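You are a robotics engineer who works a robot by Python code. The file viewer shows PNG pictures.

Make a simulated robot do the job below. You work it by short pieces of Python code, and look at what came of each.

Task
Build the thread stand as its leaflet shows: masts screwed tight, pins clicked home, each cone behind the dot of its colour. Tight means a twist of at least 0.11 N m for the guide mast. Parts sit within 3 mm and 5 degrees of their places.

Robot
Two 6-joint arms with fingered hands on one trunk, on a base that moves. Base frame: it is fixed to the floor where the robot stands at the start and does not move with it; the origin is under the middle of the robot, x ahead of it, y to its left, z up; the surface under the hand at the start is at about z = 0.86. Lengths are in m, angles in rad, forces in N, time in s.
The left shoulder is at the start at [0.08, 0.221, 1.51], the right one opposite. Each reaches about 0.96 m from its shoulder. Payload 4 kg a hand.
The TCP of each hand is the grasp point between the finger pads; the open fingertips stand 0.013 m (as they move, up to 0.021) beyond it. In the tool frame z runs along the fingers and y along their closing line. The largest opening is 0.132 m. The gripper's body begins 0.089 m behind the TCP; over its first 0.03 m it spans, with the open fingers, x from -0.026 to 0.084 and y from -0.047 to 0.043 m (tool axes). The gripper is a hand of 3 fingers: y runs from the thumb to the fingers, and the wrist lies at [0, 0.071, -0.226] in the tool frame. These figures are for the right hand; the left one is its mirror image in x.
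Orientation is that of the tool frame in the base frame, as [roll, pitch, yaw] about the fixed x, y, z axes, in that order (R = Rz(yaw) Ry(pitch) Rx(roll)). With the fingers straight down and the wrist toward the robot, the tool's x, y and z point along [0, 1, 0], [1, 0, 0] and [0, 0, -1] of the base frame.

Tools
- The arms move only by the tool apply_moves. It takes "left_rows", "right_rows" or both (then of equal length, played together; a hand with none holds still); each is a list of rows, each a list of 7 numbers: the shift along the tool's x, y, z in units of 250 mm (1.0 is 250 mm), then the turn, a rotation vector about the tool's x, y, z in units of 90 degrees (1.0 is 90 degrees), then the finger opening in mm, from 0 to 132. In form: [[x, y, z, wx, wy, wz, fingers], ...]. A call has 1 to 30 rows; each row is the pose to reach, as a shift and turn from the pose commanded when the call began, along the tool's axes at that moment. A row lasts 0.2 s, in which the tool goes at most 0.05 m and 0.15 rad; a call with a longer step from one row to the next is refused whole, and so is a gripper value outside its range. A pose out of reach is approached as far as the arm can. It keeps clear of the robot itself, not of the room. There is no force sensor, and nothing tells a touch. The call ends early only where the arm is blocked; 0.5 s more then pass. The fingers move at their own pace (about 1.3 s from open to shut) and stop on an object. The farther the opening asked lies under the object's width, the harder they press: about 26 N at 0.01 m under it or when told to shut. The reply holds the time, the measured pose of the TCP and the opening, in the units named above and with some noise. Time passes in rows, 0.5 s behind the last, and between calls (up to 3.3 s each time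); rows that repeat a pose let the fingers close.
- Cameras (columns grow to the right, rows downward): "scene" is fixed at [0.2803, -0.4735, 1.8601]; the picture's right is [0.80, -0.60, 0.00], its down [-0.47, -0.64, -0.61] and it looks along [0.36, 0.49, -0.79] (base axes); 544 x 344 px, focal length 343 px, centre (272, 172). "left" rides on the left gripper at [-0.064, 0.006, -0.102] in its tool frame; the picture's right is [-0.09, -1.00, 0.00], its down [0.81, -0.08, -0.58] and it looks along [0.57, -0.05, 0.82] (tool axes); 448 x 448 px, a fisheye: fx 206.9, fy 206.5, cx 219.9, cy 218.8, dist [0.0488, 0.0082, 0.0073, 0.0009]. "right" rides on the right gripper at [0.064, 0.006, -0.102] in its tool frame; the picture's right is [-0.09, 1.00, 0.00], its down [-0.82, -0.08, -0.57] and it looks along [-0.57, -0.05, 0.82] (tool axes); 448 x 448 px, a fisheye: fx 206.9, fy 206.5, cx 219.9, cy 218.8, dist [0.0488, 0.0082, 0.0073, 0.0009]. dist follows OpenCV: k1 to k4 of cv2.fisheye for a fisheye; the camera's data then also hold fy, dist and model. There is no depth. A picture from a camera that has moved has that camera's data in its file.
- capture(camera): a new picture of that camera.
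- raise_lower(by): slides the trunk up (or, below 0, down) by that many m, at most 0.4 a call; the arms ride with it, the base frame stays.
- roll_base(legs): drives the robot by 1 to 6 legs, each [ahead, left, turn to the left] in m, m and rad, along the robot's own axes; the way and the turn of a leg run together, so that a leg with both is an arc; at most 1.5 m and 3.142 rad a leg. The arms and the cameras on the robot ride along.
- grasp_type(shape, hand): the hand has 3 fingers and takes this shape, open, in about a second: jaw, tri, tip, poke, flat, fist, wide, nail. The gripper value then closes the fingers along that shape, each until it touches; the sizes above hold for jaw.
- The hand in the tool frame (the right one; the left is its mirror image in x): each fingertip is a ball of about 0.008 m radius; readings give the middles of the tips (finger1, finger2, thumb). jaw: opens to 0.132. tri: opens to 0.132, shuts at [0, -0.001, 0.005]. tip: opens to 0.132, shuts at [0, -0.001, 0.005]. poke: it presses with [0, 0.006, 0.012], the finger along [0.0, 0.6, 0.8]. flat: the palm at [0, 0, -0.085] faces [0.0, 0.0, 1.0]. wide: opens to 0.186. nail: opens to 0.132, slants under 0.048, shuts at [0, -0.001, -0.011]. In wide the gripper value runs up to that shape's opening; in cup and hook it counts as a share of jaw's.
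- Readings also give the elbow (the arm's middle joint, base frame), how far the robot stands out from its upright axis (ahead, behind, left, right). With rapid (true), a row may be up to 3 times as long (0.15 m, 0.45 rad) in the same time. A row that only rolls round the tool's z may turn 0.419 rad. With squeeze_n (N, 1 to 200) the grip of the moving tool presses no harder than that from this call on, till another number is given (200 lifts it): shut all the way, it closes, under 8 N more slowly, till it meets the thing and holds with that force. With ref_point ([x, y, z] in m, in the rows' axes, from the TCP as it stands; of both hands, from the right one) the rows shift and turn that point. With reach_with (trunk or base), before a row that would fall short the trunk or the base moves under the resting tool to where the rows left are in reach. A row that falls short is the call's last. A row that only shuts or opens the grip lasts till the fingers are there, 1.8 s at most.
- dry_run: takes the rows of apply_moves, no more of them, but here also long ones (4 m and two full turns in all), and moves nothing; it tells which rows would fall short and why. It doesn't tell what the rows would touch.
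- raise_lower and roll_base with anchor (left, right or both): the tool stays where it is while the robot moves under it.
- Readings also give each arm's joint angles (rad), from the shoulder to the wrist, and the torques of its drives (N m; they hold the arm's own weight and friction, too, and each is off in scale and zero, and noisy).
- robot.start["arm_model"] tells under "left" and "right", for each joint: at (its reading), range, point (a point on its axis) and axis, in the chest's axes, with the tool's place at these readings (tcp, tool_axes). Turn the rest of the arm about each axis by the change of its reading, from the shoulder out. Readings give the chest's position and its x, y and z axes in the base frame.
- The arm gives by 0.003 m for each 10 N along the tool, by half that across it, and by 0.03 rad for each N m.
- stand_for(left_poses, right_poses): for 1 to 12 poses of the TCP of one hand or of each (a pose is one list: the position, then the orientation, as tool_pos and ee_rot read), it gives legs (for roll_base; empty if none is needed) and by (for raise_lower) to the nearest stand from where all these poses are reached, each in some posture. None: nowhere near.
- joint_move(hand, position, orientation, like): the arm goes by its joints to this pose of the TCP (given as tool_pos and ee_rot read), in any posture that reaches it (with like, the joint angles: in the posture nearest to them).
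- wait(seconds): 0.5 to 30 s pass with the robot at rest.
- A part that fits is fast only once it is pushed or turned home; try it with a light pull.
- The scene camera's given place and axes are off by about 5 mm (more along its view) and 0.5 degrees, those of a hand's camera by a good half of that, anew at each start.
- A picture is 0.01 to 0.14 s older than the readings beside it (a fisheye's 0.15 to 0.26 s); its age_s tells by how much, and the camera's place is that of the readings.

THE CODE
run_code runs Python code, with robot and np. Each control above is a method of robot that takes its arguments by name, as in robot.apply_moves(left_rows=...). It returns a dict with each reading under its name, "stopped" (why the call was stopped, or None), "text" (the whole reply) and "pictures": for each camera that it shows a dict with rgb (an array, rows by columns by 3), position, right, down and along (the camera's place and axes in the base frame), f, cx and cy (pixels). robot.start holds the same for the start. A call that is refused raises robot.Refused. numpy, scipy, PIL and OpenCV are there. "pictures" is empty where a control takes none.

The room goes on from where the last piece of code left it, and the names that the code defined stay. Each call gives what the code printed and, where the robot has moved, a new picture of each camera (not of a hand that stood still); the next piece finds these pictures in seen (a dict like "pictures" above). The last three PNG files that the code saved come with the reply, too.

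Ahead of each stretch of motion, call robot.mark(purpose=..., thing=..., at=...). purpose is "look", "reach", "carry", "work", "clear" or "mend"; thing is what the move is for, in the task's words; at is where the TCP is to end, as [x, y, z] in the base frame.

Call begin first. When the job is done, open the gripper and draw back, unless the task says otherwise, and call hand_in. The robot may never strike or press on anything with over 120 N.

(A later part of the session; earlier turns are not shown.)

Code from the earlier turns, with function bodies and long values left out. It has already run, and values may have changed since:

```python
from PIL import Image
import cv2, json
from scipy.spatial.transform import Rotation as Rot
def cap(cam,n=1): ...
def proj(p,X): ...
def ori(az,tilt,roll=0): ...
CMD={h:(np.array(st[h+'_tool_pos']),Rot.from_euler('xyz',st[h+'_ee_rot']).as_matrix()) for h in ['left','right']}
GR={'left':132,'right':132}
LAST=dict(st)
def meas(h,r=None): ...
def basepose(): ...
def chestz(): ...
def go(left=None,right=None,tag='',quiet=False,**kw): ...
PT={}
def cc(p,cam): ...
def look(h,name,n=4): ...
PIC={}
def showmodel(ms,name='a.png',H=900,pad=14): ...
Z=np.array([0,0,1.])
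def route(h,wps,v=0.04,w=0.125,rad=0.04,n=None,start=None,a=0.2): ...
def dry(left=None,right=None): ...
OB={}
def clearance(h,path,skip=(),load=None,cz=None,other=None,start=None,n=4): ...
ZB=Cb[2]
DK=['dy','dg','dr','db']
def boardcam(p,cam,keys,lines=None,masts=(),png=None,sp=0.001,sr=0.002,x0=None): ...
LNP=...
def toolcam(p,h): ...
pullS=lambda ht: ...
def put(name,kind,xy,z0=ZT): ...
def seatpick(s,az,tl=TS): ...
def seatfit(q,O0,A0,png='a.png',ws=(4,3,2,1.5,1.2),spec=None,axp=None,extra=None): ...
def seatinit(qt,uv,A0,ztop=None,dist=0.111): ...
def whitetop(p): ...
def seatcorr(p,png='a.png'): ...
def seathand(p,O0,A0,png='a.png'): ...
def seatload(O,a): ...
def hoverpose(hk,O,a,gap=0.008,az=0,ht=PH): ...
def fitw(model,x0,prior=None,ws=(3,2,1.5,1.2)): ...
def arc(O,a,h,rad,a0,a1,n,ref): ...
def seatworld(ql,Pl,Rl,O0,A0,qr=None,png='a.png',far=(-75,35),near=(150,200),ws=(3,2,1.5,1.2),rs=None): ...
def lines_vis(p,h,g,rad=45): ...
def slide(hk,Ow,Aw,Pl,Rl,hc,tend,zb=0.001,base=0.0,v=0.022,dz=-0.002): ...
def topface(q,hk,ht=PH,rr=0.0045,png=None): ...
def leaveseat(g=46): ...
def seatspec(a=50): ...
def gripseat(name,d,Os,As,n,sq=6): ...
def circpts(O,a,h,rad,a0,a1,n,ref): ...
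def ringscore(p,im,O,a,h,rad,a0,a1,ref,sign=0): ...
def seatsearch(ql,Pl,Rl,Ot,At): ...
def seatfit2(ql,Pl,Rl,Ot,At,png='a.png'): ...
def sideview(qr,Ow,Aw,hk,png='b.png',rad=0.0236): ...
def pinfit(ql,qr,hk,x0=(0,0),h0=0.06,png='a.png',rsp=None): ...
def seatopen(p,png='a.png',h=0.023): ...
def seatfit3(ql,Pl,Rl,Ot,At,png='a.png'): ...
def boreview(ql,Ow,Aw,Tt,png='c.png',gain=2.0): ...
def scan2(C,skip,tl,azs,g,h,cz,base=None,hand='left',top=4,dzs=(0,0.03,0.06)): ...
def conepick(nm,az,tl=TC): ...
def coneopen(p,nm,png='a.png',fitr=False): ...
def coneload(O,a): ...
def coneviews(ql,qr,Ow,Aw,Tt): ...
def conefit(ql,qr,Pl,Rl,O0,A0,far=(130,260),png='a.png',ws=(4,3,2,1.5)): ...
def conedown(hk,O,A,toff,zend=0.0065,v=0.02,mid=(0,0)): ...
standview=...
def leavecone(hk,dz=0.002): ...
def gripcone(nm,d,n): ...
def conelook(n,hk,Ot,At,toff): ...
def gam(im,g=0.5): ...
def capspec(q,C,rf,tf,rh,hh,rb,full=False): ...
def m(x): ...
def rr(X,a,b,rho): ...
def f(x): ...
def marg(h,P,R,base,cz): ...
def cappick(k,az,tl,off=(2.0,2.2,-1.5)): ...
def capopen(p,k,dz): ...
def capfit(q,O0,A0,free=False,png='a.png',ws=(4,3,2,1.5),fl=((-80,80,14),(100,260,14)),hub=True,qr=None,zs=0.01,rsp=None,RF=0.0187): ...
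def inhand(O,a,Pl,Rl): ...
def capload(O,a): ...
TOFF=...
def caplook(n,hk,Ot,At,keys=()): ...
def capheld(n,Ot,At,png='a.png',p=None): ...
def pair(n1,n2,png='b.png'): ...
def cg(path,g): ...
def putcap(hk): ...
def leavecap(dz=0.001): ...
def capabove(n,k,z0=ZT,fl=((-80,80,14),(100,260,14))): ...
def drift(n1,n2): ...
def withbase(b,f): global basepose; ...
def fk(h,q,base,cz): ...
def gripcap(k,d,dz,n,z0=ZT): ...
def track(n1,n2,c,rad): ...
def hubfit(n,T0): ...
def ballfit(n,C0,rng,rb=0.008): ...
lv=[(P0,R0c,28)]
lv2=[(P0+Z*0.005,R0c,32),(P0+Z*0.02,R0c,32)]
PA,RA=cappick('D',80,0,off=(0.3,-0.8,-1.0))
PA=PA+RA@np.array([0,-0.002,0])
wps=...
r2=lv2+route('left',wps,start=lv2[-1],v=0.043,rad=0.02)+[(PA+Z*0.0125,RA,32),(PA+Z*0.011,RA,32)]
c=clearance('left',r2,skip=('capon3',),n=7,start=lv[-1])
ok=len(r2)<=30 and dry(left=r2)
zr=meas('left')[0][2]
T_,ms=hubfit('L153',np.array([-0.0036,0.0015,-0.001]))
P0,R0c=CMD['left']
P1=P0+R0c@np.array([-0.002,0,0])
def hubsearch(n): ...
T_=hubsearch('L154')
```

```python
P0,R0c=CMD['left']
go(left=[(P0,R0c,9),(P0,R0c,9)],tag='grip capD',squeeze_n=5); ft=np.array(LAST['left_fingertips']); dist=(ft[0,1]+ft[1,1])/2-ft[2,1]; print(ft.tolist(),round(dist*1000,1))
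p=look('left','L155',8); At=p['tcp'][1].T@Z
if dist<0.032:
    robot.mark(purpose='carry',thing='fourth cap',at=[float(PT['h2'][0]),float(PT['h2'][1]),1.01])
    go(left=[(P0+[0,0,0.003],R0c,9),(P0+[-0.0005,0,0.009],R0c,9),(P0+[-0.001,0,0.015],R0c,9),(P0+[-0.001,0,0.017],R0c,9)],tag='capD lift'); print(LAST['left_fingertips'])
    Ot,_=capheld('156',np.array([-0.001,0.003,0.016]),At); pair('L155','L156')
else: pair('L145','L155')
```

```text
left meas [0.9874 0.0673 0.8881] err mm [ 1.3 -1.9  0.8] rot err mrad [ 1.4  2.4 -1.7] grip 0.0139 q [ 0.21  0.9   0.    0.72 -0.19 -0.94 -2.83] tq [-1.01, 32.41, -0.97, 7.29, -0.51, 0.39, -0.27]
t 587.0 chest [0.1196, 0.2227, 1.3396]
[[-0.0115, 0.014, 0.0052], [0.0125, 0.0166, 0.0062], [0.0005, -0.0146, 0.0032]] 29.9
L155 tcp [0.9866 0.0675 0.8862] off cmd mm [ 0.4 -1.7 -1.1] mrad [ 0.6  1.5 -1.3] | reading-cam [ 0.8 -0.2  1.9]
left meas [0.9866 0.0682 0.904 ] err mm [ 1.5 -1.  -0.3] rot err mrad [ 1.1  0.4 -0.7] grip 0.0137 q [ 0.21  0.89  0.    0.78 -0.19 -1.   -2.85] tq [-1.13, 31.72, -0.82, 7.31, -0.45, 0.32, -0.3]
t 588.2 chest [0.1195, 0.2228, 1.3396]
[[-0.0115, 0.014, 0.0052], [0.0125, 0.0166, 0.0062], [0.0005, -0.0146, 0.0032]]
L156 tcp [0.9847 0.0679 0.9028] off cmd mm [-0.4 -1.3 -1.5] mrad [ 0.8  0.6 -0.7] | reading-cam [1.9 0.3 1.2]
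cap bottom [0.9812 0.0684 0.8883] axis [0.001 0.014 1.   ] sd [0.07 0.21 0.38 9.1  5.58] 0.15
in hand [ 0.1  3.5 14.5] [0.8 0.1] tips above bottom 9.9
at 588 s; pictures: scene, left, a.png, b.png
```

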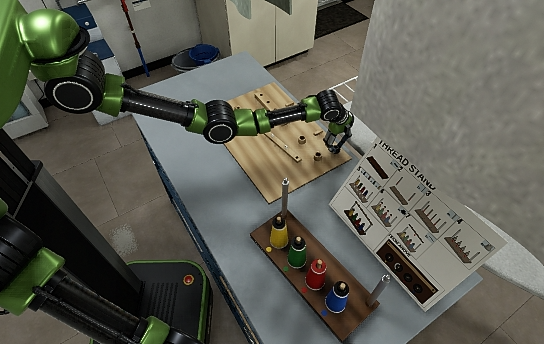

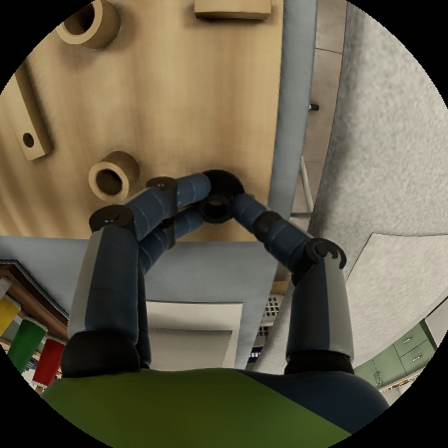

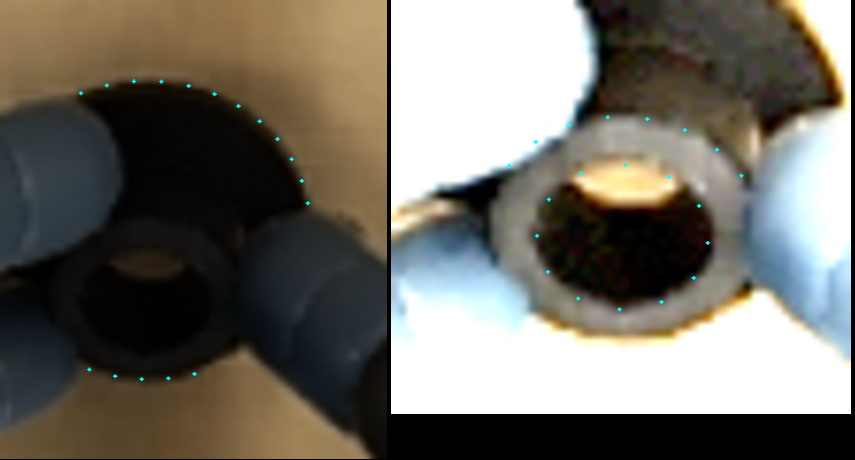

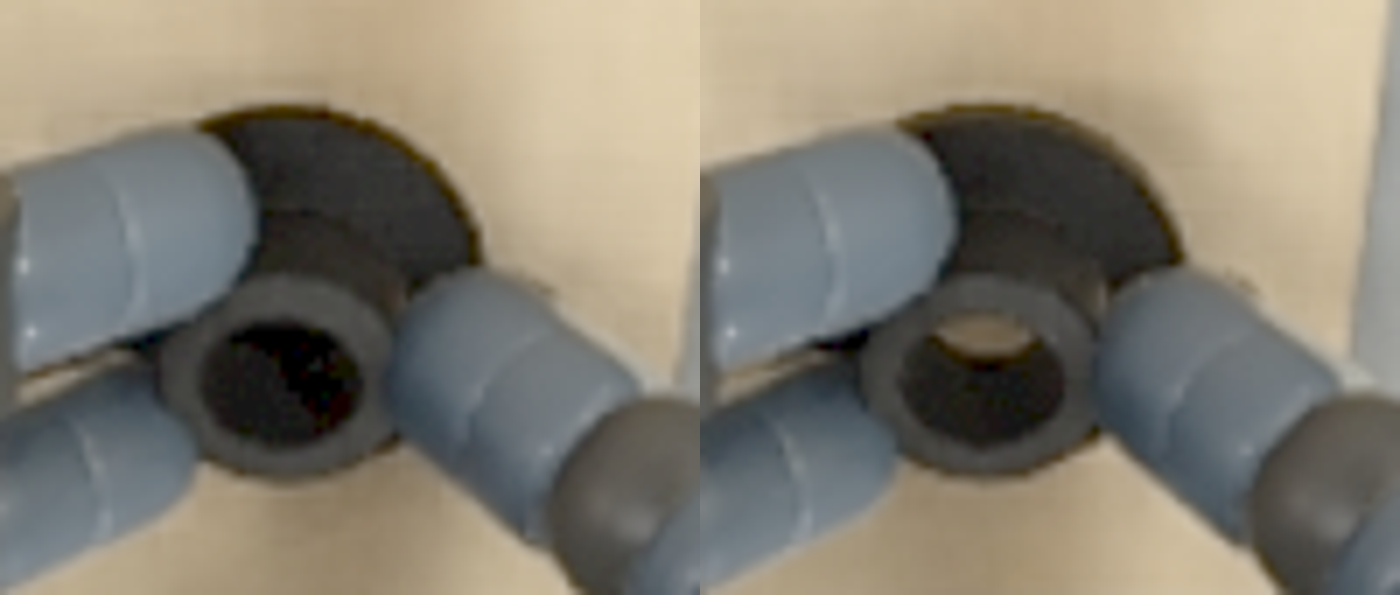

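```python
OB.pop('capD'); P0,R0c=CMD['left']; Ot=np.array([0.0005,0.0035,0.0152])
wps=[(P0+[-0.018,0.002,0.026],R0c,9),(np.array([0.83,0.08,0.943]),ori(79,0),9),(np.array([0.655,0.085,0.95]),ori(76,0),9)]
path=route('left',wps,v=0.027,rad=0.015); c=clearance('left',path,load=capload(Ot,At),n=6); ok=dry(left=path)
if ok and c>0.004:
    go(left=path,tag='capD part way'); ft=np.array(LAST['left_fingertips']); print(ft.tolist())
    Ot2,At2=capheld('157',Ot,At); pair('L156','L157')
```

```text
left gaps mm [('table', 24, 0), ('cup2', 29, 2), ('bar', 41, 6), ('leaflet', 67, 0), ('mast1', 70, 13), ('cup1', 85, 3)]
left rows 16 bad 0 max step [0.0253 0.0076]
['every row is in reach']
left meas [0.6566 0.0835 0.9506] err mm [ 1.6 -1.5  0.6] rot err mrad [ 3.3 -3.5  2.1] grip 0.0133 q [-0.11  0.15  0.    2.16 -0.32 -1.67 -2.78] tq [-0.95, 15.46, -0.82, 5.62, -0.48, 0.45, -0.24]
t 592.5 chest [0.1179, 0.222, 1.34]
[[-0.0115, 0.014, 0.0052], [0.0121, 0.0169, 0.0051], [0.0005, -0.0146, 0.0032]]
L157 tcp [0.656  0.0836 0.9496] off cmd mm [ 1.  -1.4 -0.4] mrad [ 4.7 -2.   0.2] | reading-cam [ 0.6 -0.1  1. ]
cap bottom [0.6524 0.0834 0.9341] axis [0.009 0.055 0.998] sd [0.07 0.21 0.38 9.65 6.49] 0.22
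in hand [ 1.2  3.4 15.4] [3.5 0.2] tips above bottom 11.0
at 592 s; pictures: scene, left, a.png, b.png
```

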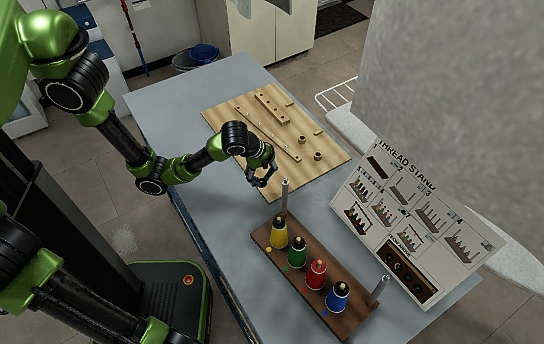

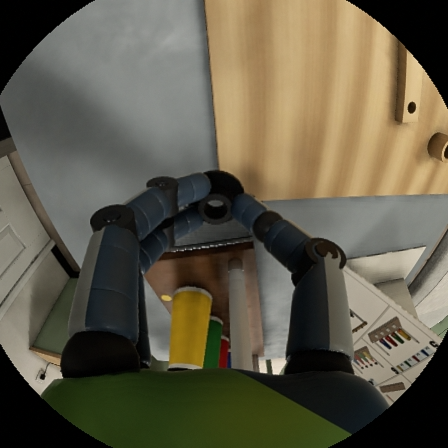

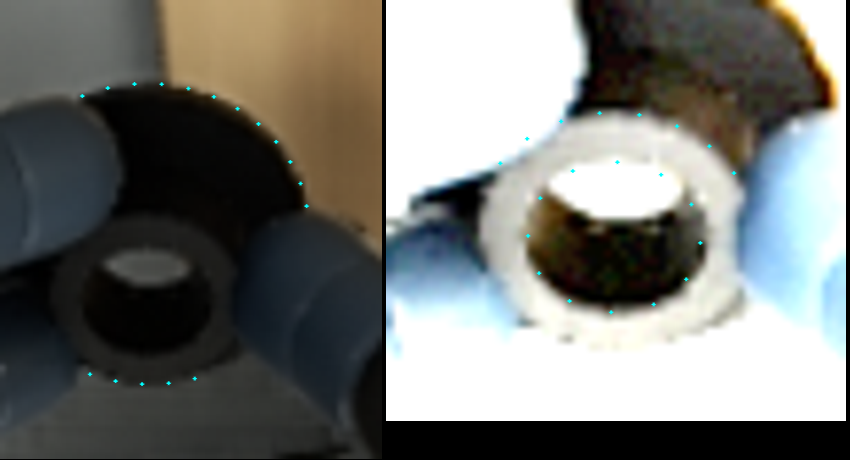

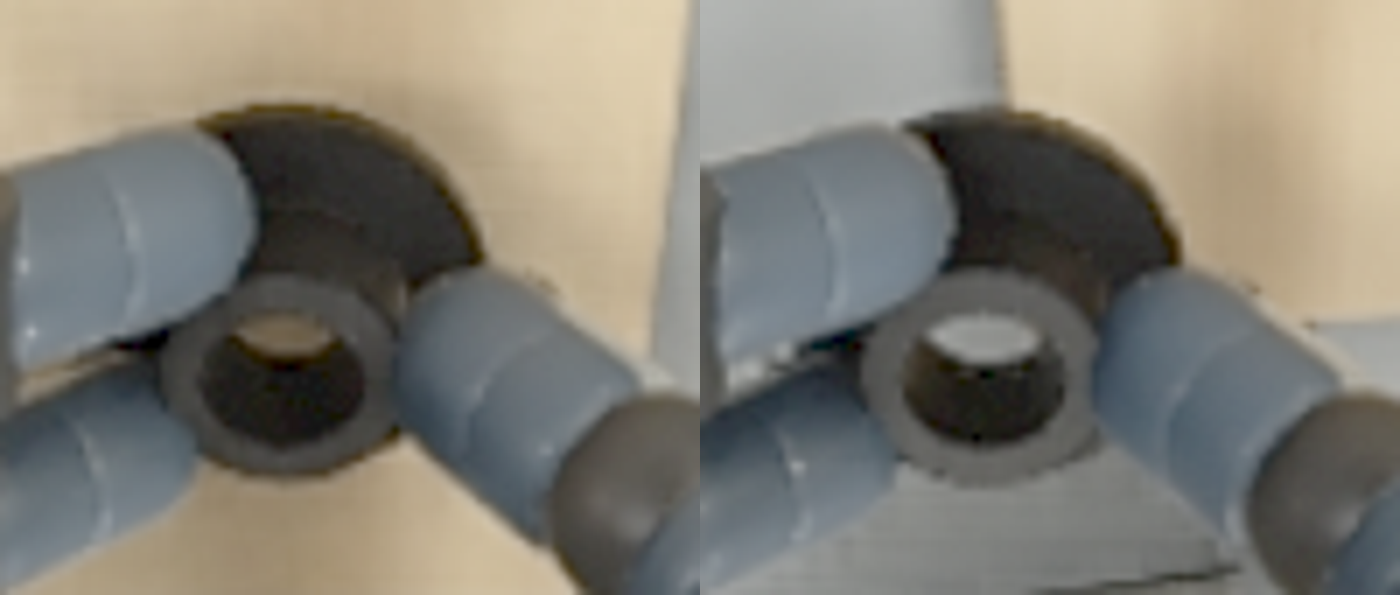

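```python
OFFB=np.array([-0.0008,-0.0015,-0.0005]); Ot=np.array([0.001,0.0034,0.0155]); At=Rot.from_rotvec([0,np.radians(1.0),0]).as_matrix()@At
Ph,Rh=hoverpose('h2',Ot,At,0.005,az=50); Ph=Ph+np.r_[TOFF['h2'],0]; print(Ph)
wps2=[(np.array([0.583,0.025,1.02]),ori(66,0),9),(np.array([0.571,-0.06,1.056]),ori(60,0),9),(np.array([0.578,-0.16,1.056]),ori(54,0),9),(Ph+[-0.002,0.035,0.014],Rh,9),(Ph+Z*0.004,Rh,9)]
path=route('left',wps2,v=0.028,rad=0.015)+[(Ph+Z*0.001,Rh,9),(Ph,Rh,9)]; c=clearance('left',path,load=capload(Ot,At),n=6); ok=dry(left=path)
if ok and c>0.004:
    go(left=path,tag='capD to h2'); print(LAST['left_fingertips'])
    O,A,ql,qr,Pl,Rl=caplook('158','h2',Ot,At)
```

```text
[ 0.5938 -0.2602  1.0417]
left gaps mm [('p1', 5, 19), ('mast1', 19, 6), ('p2', 19, 14), ('p3', 19, 10), ('capon1', 31, 14), ('capon0', 31, 10)]
left rows 20 bad 0 max step [0.027  0.0402]
['every row is in reach']
left meas [ 0.5928 -0.2602  1.0418] err mm [-1.   0.   0.1] rot err mrad [-1.   4.7  1. ] grip 0.0142 q [-0.56  0.84  0.    1.31 -0.32 -1.52 -2.74] tq [-0.62, 29.83, -0.72, 6.45, -0.51, 0.47, -0.26]
t 596.8 chest [0.1188, 0.2193, 1.3409]
[[-0.0115, 0.014, 0.0052], [0.0121, 0.0169, 0.0051], [0.0005, -0.0146, 0.0032]]
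L158 tcp [ 0.5944 -0.2622  1.0408] off cmd mm [ 0.6 -2.  -0.9] mrad [0.7 4.3 2.2] | reading-cam [-1.6  2.   1. ]
R158 tcp [ 0.4688 -0.5004  0.9531] off cmd mm [-1.2 -0.4  2.1] mrad [-2.6 -5.5 -2.5] | reading-cam [ 0.3 -0.7  0.7]
d [-1.5  1.3  0.  -1.5 -1.7 -0.4] err 0.07 tcp-cmd [-1.5 -2.  -0.1] mrad [0.4 6.5 1.6]
d [ 0.4 -0.9 -0.5  1.   0.8  0.5] err 0.1 tcp-cmd [-2.  -1.   1.5] mrad [-3.1 -4.4 -2. ]
cap bottom [ 0.5891 -0.2604  1.0268] axis [0.039 0.004 0.999] sd [ 0.13  0.21  0.42 10.09  9.  ] 0.31
in hand [ 0.9  3.5 14.8] [ 2.4 -1.2] tips above bottom 10.4
bottom - nominal pin top [-2.3 -0.7  6.1]
at 597 s; pictures: scene, left, a.png, b.png, c.png
```

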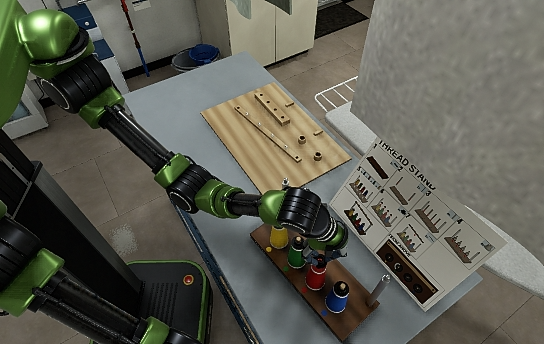

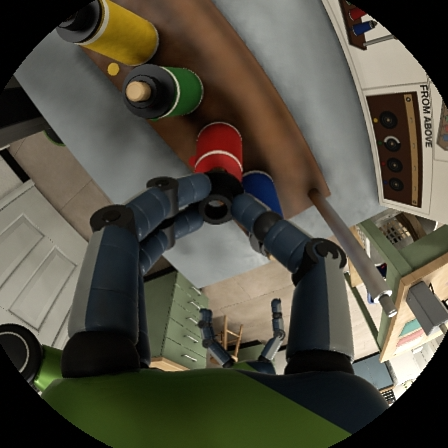

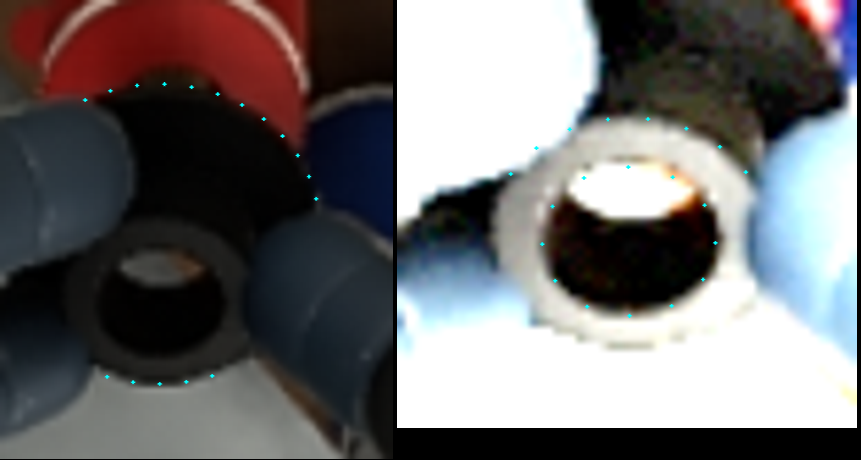

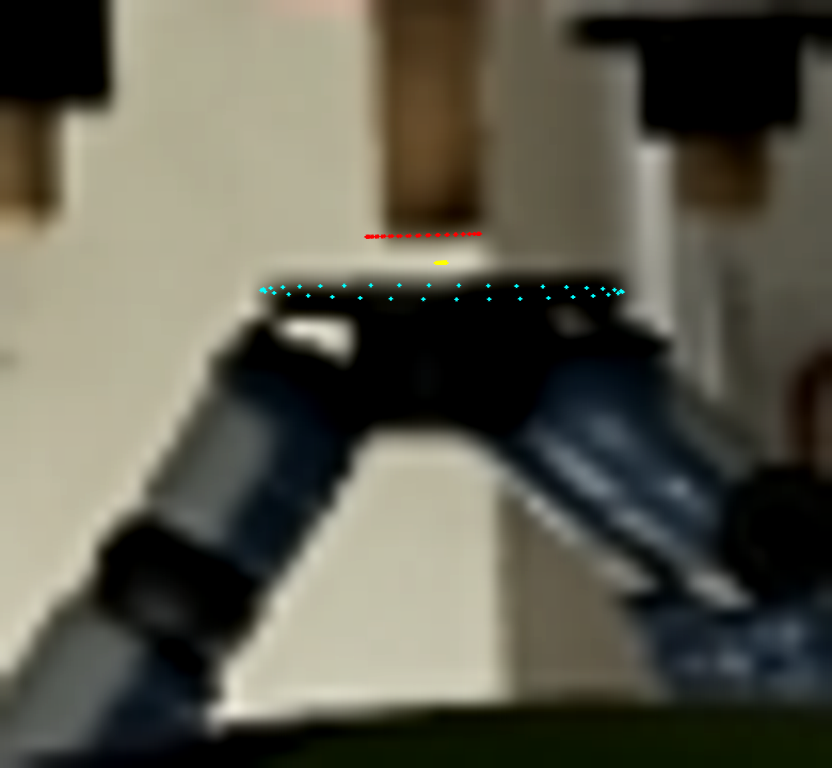

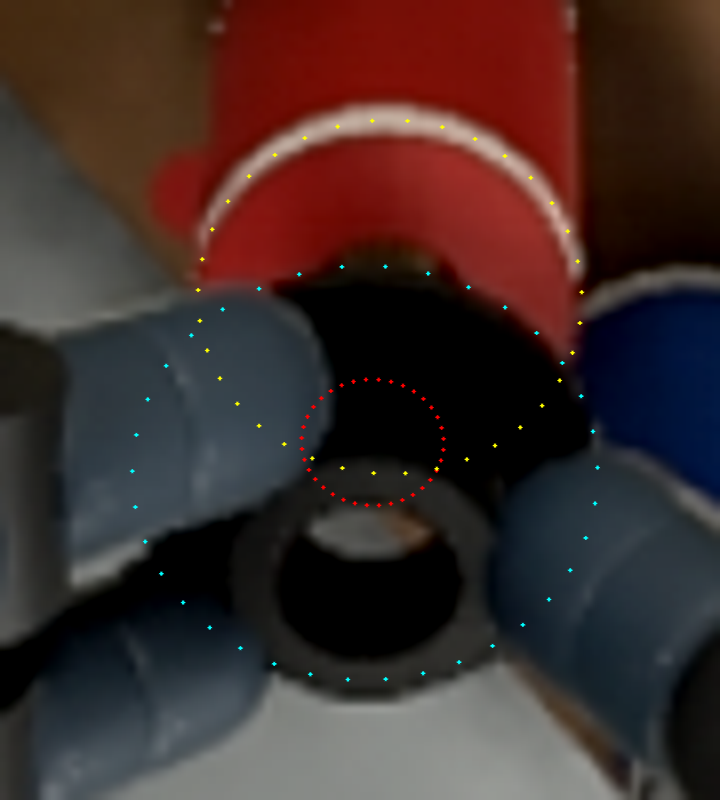

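```python
P0,R0c=CMD['left']; P1=P0+[0.0016,0.0005,0]
go(left=[(P1-Z*d,R0c,9) for d in (0.001,0.003,0.0055,0.007)],tag='capD on'); print(LAST['left_fingertips'])
O,A,ql,qr,Pl,Rl=caplook('159','h2',Ot,At)
```

```text
left meas [ 0.5945 -0.2609  1.0351] err mm [-0.9 -1.2  0.4] rot err mrad [-1.   4.7  1. ] grip 0.0141 q [-0.56  0.83  0.    1.3  -0.32 -1.5  -2.73] tq [-0.98, 29.6, -0.96, 6.12, -0.64, 0.52, -0.25]
t 598.0 chest [0.1188, 0.2192, 1.3409]
[[-0.0115, 0.014, 0.0052], [0.0121, 0.0169, 0.0051], [0.0005, -0.0146, 0.0032]]
L159 tcp [ 0.5961 -0.2623  1.034 ] off cmd mm [ 0.8 -2.5 -0.7] mrad [-0.2  3.4  1.9] | reading-cam [-1.6  1.4  1.1]
R159 tcp [ 0.4681 -0.5007  0.9529] off cmd mm [-1.9 -0.7  1.9] mrad [-3.6 -4.8 -3.1] | reading-cam [ 0.2 -1.3 -0.4]
d [-1.5  0.8  0.9 -1.3 -1.3 -0.8] err 0.07 tcp-cmd [-1.3 -2.6 -0.9] mrad [-0.4  5.4  1.8]
d [ 0.1 -0.3 -0.4  0.3  0.7  0.4] err 0.09 tcp-cmd [-2.3 -1.1  1.8] mrad [-3.5 -4.1 -2.7]
cap bottom [ 0.5906 -0.2609  1.0186] axis [0.047 0.015 0.999] sd [0.12 0.19 0.39 9.   8.27] 0.19
in hand [ 1.3  3.5 15.2] [ 3.2 -1.2] tips above bottom 10.8
bottom - nominal pin top [-0.8 -1.1 -2.1]
at 598 s; pictures: scene, left, a.png, b.png, c.png
```

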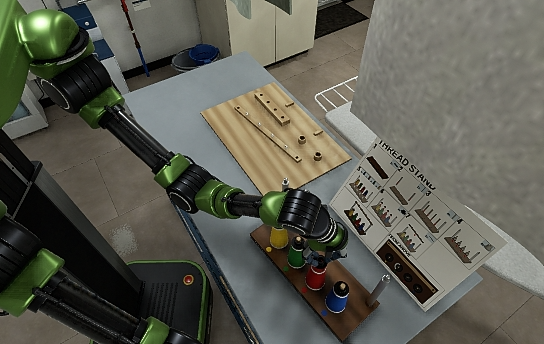

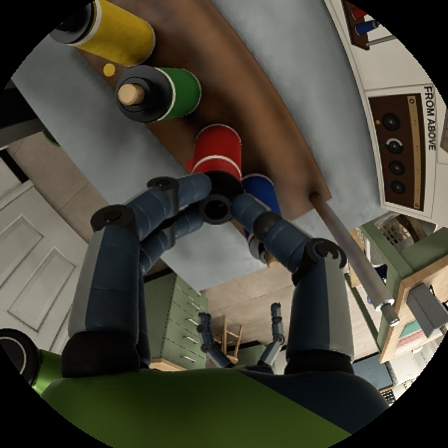

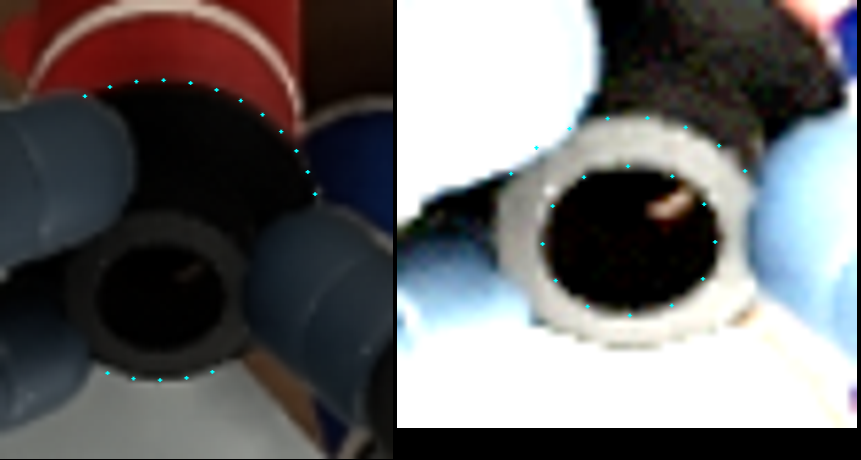

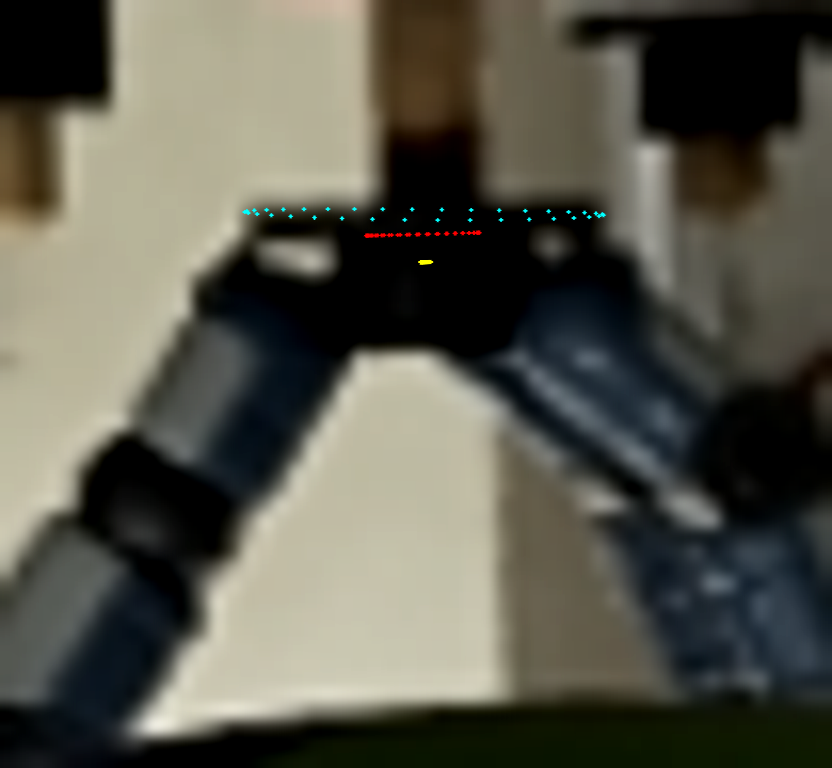

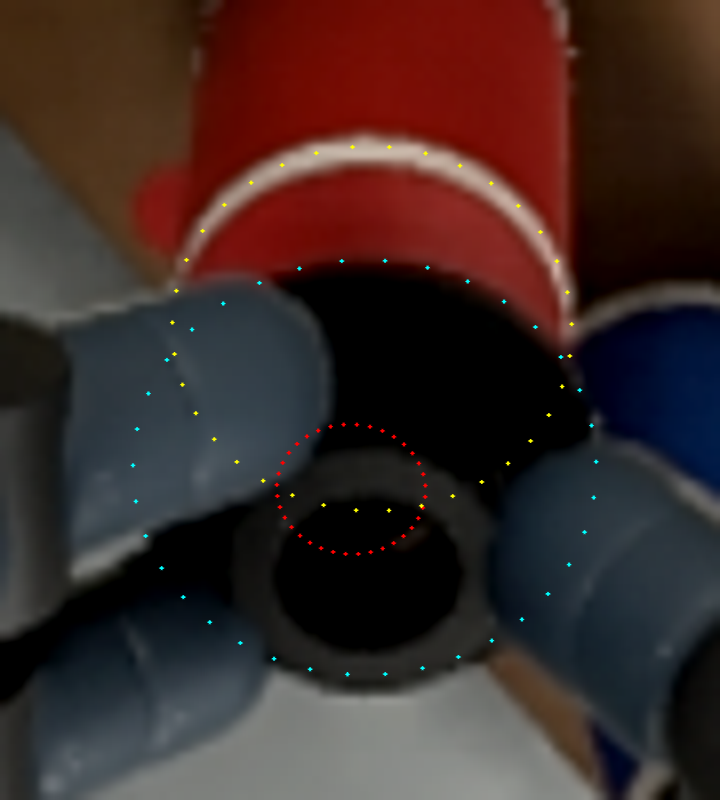

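```python
import inspect
print(CMD['left'], GR)
print(meas('left'))
print(list(PIC.keys())[-12:])
print(Ot,At)
```

```text
(array([ 0.5954, -0.2597,  1.0347]), array([[-0.6427, -0.766 ,  0.0102],
       [-0.7659,  0.6428,  0.0146],
       [-0.0177,  0.0016, -0.9998]])) {'left': 9, 'right': 110}
(array([ 0.5945, -0.2609,  1.0351]), array([[-0.642 , -0.7667,  0.0055],
       [-0.7666,  0.642 ,  0.0137],
       [-0.014 ,  0.0046, -0.9999]]))
['R151', 'L152', 'R152', 'L153', 'L154', 'L155', 'L156', 'L157', 'L158', 'R158', 'L159', 'R159']
[0.001  0.0034 0.0155] [-0.0177  0.0016 -0.9998]
at 598 s; pictures: none, as the robot has not moved
```

```python
P,R=CMD['left']
robot.mark(purpose='carry',thing='cap onto the pin over the red cone',at=list(map(float,P-Z*0.0245)))
path=[(P-Z*d/1000,R,GR['left']) for d in (2,5,10,16,21,23.5,24.5)]
r=go(left=path,tag='capD down')
print(r['text'][:1500])
O,A,ql,qr,Pl,Rl=caplook('160','h2',Ot,At)
print('cap bottom over board',(O[2]-ZB)*1000)
pair('L159','L160',png='d.png')
```

```text
left meas [ 0.5952 -0.2608  1.0114] err mm [-0.2 -1.1  1.2] rot err mrad [-2.2  3.2  1. ] grip 0.0141 q [-0.56  0.8   0.    1.28 -0.32 -1.45 -2.72] tq [-2.28, 27.63, -0.7, 6.0, -0.56, 0.27, -0.25]
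t 599.7 chest [0.1187, 0.2193, 1.341]
clock: 599.7
left_tool_pos: [0.5952, -0.2608, 1.0114]
left_ee_rot: [3.139, 0.014, -2.268]
left_grip_width: 0.0141
left_shape: jaw
left_fingertips: [[-0.0115, 0.014, 0.0052], [0.0121, 0.0169, 0.0051], [0.0005, -0.0146, 0.0032]]
left_joint angles: [-0.559, 0.798, 0.0, 1.283, -0.323, -1.454, -2.717]
left_joint torques: [-2.28, 27.63, -0.7, 6.0, -0.56, 0.27, -0.25]
left_elbow: [0.4225, 0.0829, 1.106]
right_tool_pos: [0.4682, -0.5019, 0.9527]
right_ee_rot: [-3.137, 0.436, -1.921]
right_grip_width: 0.1125
right_shape: jaw
right_fingertips: [[0.0126, 0.0626, 0.0063], [-0.0116, 0.0627, 0.0054], [-0.0003, -0.0654, 0.0048]]
right_joint angles: [0.424, 0.834, 0.0, 0.977, 0.733, -1.456, 2.644]
right_joint torques: [-0.23, 31.23, 2.37, 5.44, 0.46, 0.03, -0.11]
right_elbow: [0.199, -0.266, 1.1171]
left joints allow a turn about the tool's z of: [0.175, -1.571]
trunk travel left (down, up): [-0.592, 0.248]
robot x, y, heading: [0.1117, 0.2247, -0.632]
stands out: [0.796, 0.29, 0.317, 0.553]
chest position: [0.1187, 0.2193, 1.341]
chest axes: [[0.8064, -0.5914, -0.0036], [0.5914, 0.8064, 0.0016], [0.0019, -0.0034, 1.0]]
L160 tcp [ 0.5955 -0.2626  1.0096] off cmd mm [ 0.1 -2.9 -0.6] mrad [-0.5  4.1  2.1] | reading-cam [-0.3  1.8  1.8]
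R160 tcp [ 0.468  -0.5006  0.9531] off cmd mm [-2.  -0.6  2.1] mrad [-3.7 -4.9 -3.1] | reading-cam [ 0.2 -1.3 -0.4]
d [-0.4  0.4  0.1  0.4 -0.9 -0.5] err 0.05 tcp-cmd [-0.5 -2.8 -0.4] mrad [0.4 4.7 2. ]
d [ 0.1 -0.6 -0.5  0.2  0.4  0.7] err 0.08 tcp-cmd [-2.4 -1.3  1.8] mrad [-3.6 -4.1 -3.1]
cap bottom [ 0.5918 -0.2605  0.9969] axis [0.043 0.041 0.998] sd [0.15 0.2  0.47 8.56 9.99] 0.19
in hand [ 0.6  3.6 12.9] [ 4.2 -0.1] tips above bottom 8.4
bottom - nominal pin top [  0.4  -0.7 -23.8]
cap bottom over board 114.18845556579227
at 600 s; pictures: scene, left, b.png, c.png, d.png
```

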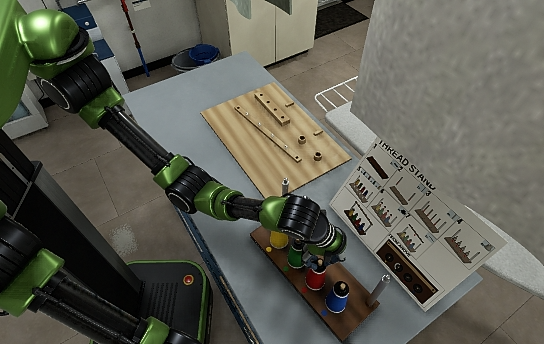

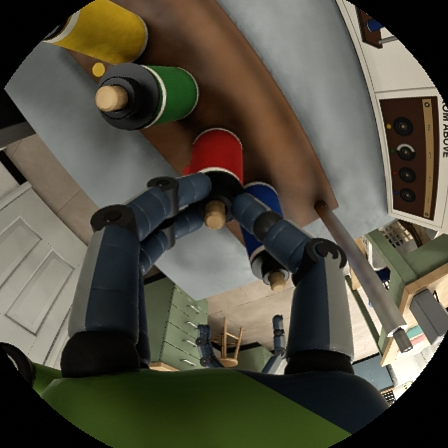

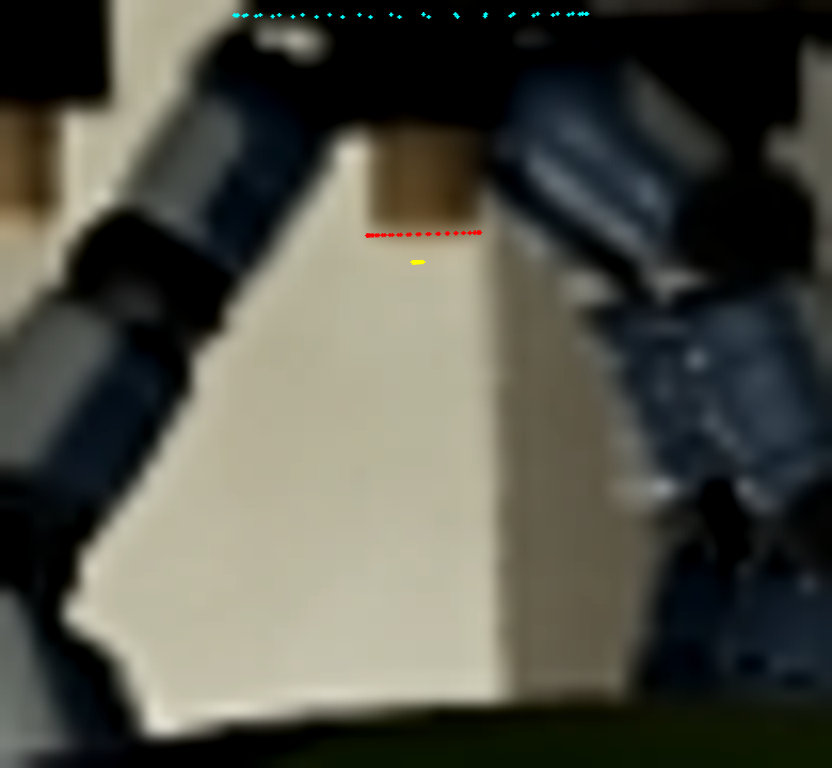

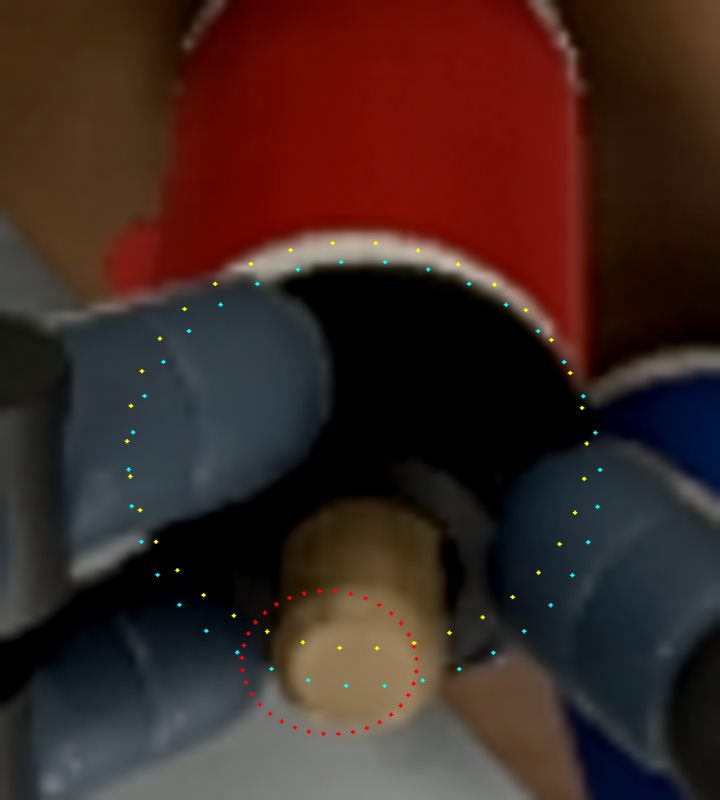

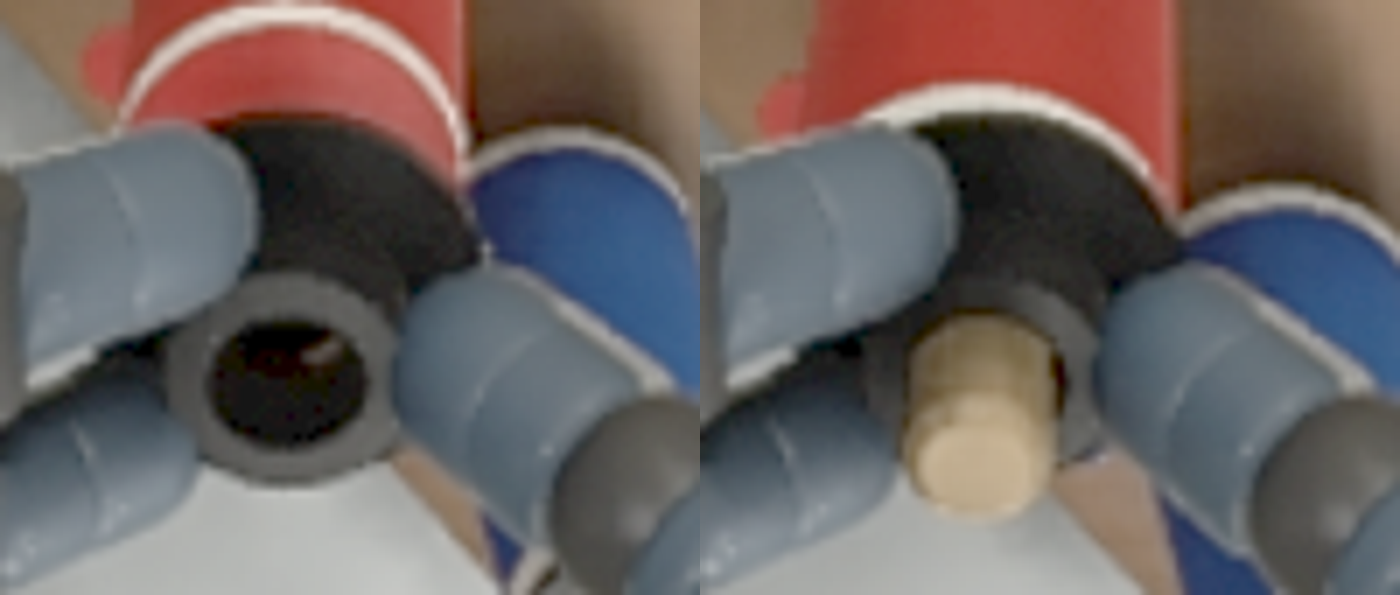

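```python
ims=[]
for n in ['L102','L106','L110','L129','L137']:
    p=PIC[n]; q=cc(p,'left')
    print(n,p['tcp'][0], proj(q,PT['barL']).round(0),proj(q,PT['barR']).round(0))
    ims.append(gam(p['rgb'],0.8))
Image.fromarray(np.hstack(ims[:3])).resize((448*3*3//2,448*3//2),Image.BICUBIC).save('a.png')
Image.fromarray(np.hstack(ims[3:])).resize((448*4,448*2),Image.BICUBIC).save('b.png')
S=cap('scene',8); PIC['S160']=S
Image.fromarray(S['rgb'][125:325,320:510]).resize((190*6,200*6),Image.BICUBIC).save('c.png')
```

```text
L102 [0.732  0.1898 0.9584] [[18. 85.]] [[300. 114.]]
L106 [0.7581 0.3574 0.9598] [[130.  95.]] [[403. 217.]]
L110 [0.7445 0.5034 0.9574] [[276. 145.]] [[440. 286.]]
L129 [0.9146 0.2644 0.8944] [[-42. -26.]] [[212. 314.]]
L137 [0.9717 0.1719 0.9623] [[ 164. -227.]] [[ 95. 170.]]
at 600 s; pictures: b.png, c.png
```

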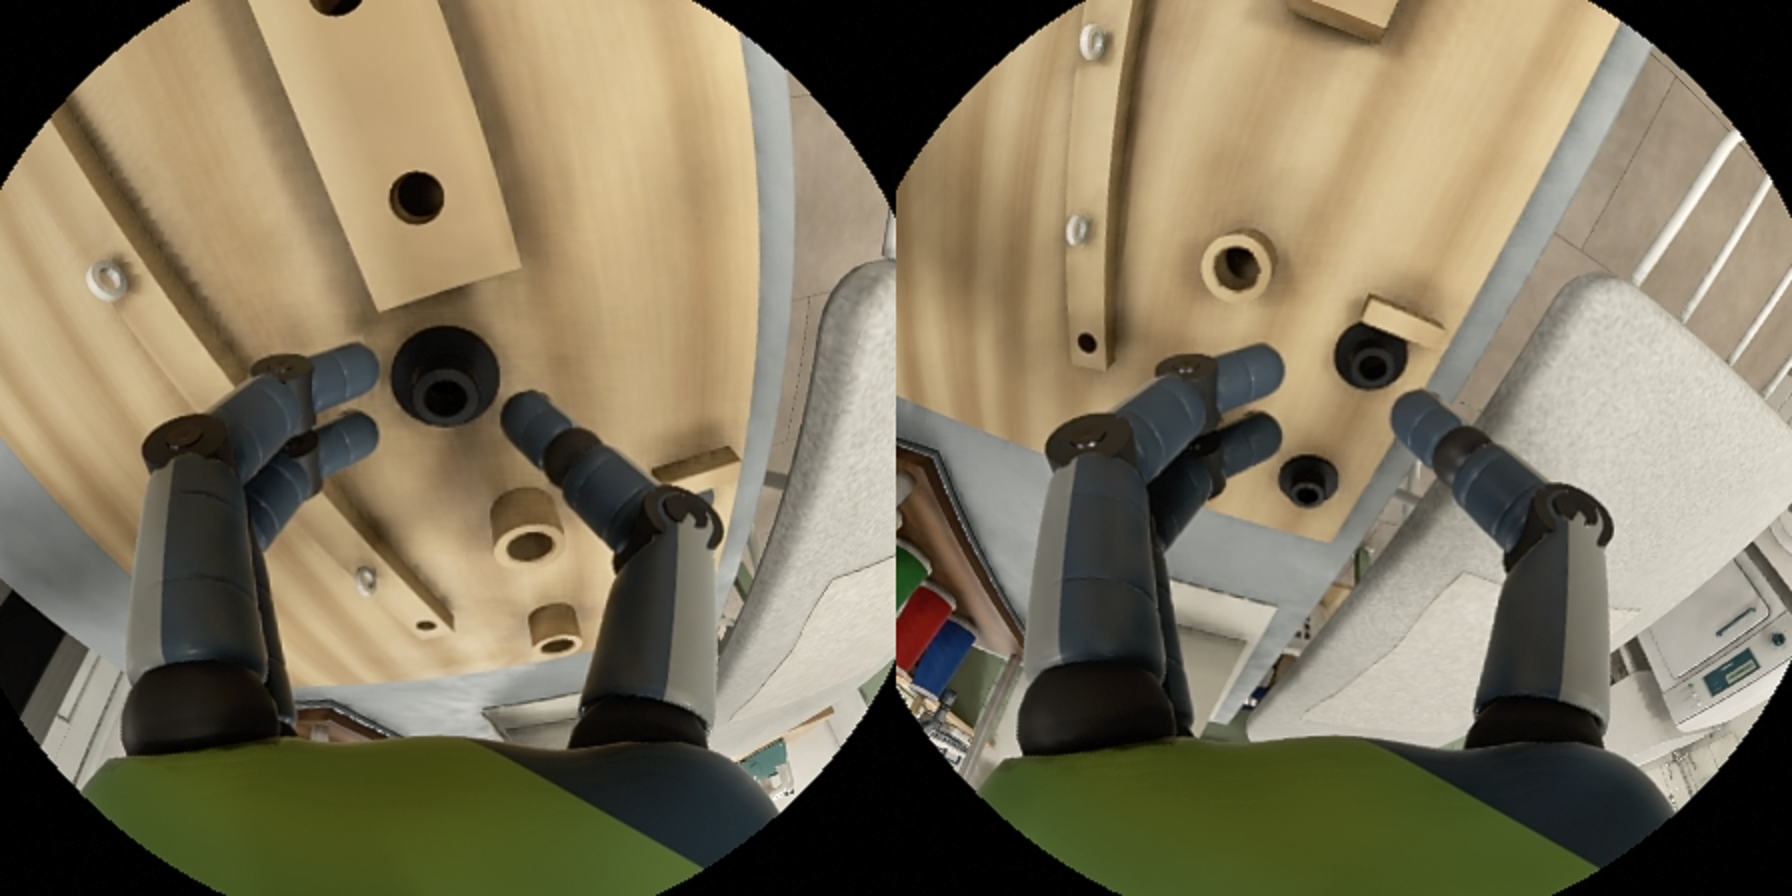

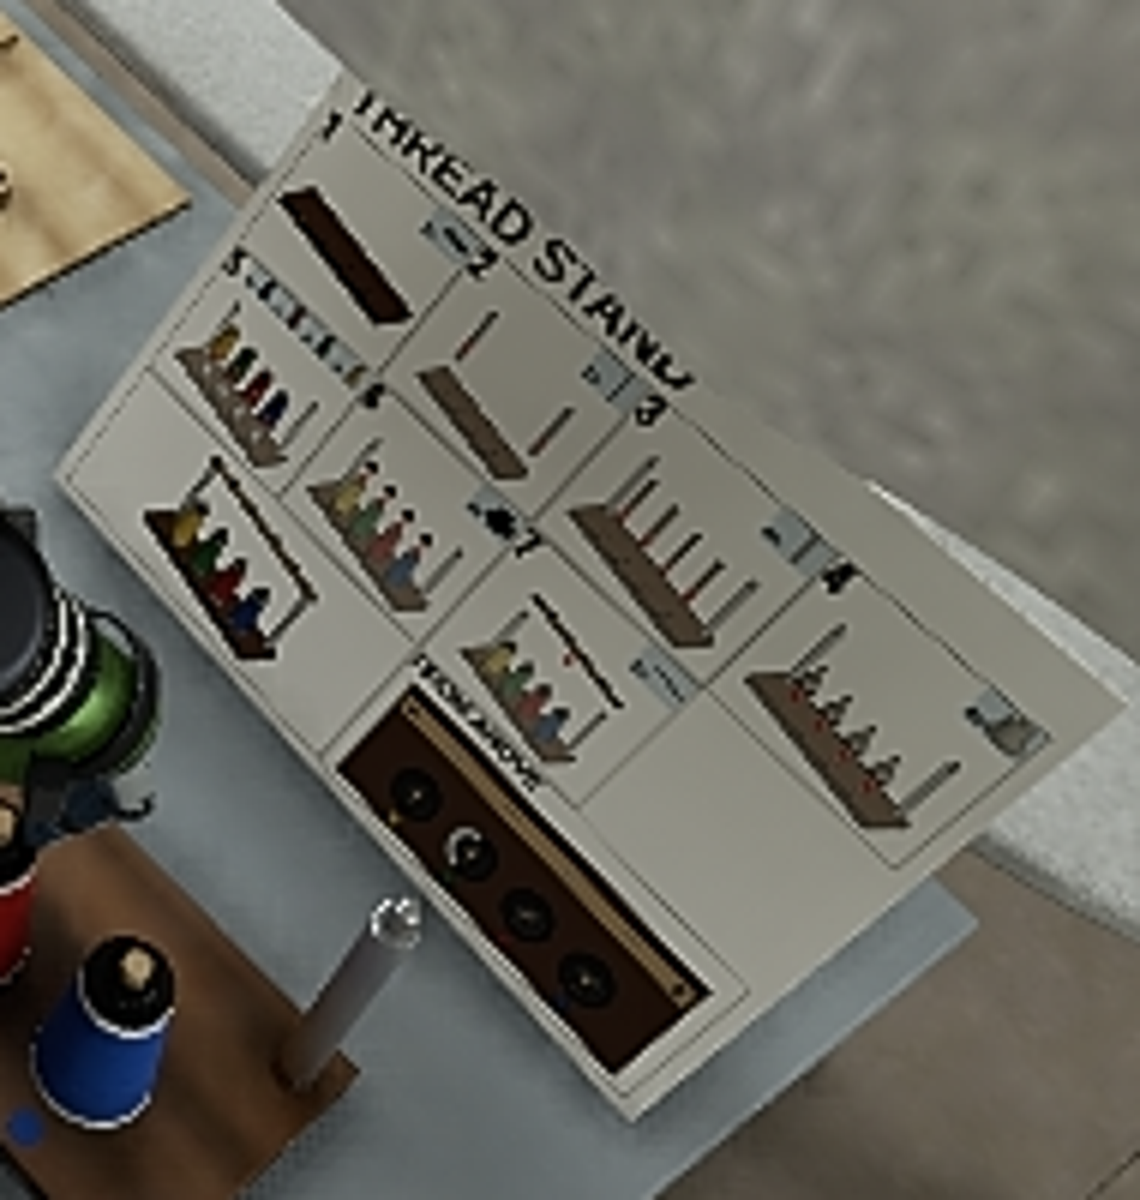

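```python
print(list(PT.keys()))
print([ (k,np.round(PIC[k]['tcp'][0],2).tolist()) for k in PIC if 'tcp' in PIC[k] and k.startswith('L') and PIC[k]['tcp'][0][1]<0.0])
Image.fromarray(gam(PIC['L160']['rgb'][40:260,330:448],0.7)).rotate(90,expand=True).resize((220*7,118*7),Image.BICUBIC).save('a.png')
```

```text
['barL', 'barR', 'blue', 'db', 'dg', 'dr', 'dy', 'green', 'h0', 'h1', 'h2', 'h3', 'red', 'seatA', 'seatB', 'seatC', 'seatD', 'yellow']
[('L6', [0.66, -0.04, 1.05]), ('L7', [0.66, -0.04, 1.03]), ('L8', [0.65, -0.04, 1.04]), ('L9', [0.65, -0.04, 1.03]), ('L10', [0.65, -0.04, 1.02]), ('L21', [0.58, -0.14, 0.9]), ('L39', [0.59, -0.34, 1.02]), ('L40', [0.59, -0.34, 1.01]), ('L41', [0.59, -0.34, 1.01]), ('L42', [0.58, -0.35, 1.01]), ('L43', [0.59, -0.34, 1.01]), ('L44', [0.59, -0.34, 1.01]), ('L44b', [0.59, -0.34, 1.01]), ('L45', [0.58, -0.34, 1.01]), ('L46', [0.59, -0.34, 1.0]), ('L47', [0.59, -0.34, 0.99]), ('L47b', [0.59, -0.34, 0.99]), ('L48', [0.54, -0.15, 1.03]), ('L49', [0.54, -0.15, 1.03]), ('L50', [0.54, -0.15, 1.03]), ('L51', [0.54, -0.15, 1.03]), ('L52', [0.54, -0.15, 1.03]), ('L53', [0.54, -0.15, 1.03]), ('L54', [0.54, -0.15, 1.03]), ('L55', [0.54, -0.15, 1.03]), ('L56', [0.54, -0.15, 1.03]), ('L59', [0.59, -0.27, 0.97]), ('L60', [0.59, -0.27, 0.96]), ('L61', [0.6, -0.27, 0.91]), ('L62', [0.59, -0.27, 0.91]), ('L63', [0.59, -0.27, 0.94]), ('L64', [0.59, -0.27, 0.95]), ('L67', [0.59, -0.19, 0.97]), ('L68', [0.59, -0.18, 0.96]), ('L69', [0.59, -0.19, 0.91]), ('L70', [0.59, -0.19, 0.94]), ('L73', [0.59, -0.1, 0.97]), ('L74', [0.59, -0.1, 0.96]), ('L75', [0.59, -0.11, 0.94]), ('L78', [0.59, -0.34, 1.05]), ('L79', [0.59, -0.34, 1.05]), ('L80', [0.58, -0.34, 1.05]), ('L81', [0.58, -0.34, 1.04]), ('L82', [0.59, -0.34, 0.91]), ('L85', [0.58, -0.26, 1.06]), ('L86',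 [0.59, -0.26, 1.05]), ('L87', [0.59, -0.26, 1.05]), ('L88', [0.6, -0.26, 1.03]), ('L89', [0.59, -0.26, 0.91]), ('L90', [0.59, -0.26, 0.91]), ('L93', [0.59, -0.18, 1.06]), ('L94', [0.59, -0.18, 1.05]), ('L95', [0.59, -0.18, 0.91]), ('L98', [0.59, -0.1, 1.07]), ('L99', [0.58, -0.1, 1.05]), ('L100', [0.58, -0.1, 1.03]), ('L101', [0.58, -0.1, 0.91]), ('L104', [0.59, -0.18, 1.13]), ('L105', [0.59, -0.18, 0.98]), ('L108', [0.59, -0.26, 1.12]), ('L109', [0.59, -0.26, 0.98]), ('L112', [0.59, -0.34, 1.12]), ('L113', [0.59, -0.34, 0.98]), ('L116', [0.58, -0.1, 1.12]), ('L117', [0.59, -0.1, 0.98]), ('L120', [0.59, -0.1, 1.05]), ('L126', [0.58, -0.1, 1.04]), ('L127', [0.59, -0.1, 1.04]), ('L128', [0.59, -0.1, 1.01]), ('L133', [0.59, -0.18, 1.04]), ('L134', [0.59, -0.18, 1.03]), ('L135', [0.59, -0.18, 1.01]), ('L148', [0.6, -0.34, 1.04]), ('L149', [0.6, -0.34, 1.04]), ('L150', [0.6, -0.34, 1.03]), ('L151', [0.6, -0.34, 1.01]), ('L158', [0.59, -0.26, 1.04]), ('L159', [0.6, -0.26, 1.03]), ('L160', [0.6, -0.26, 1.01])]
at 600 s; pictures: a.png
```

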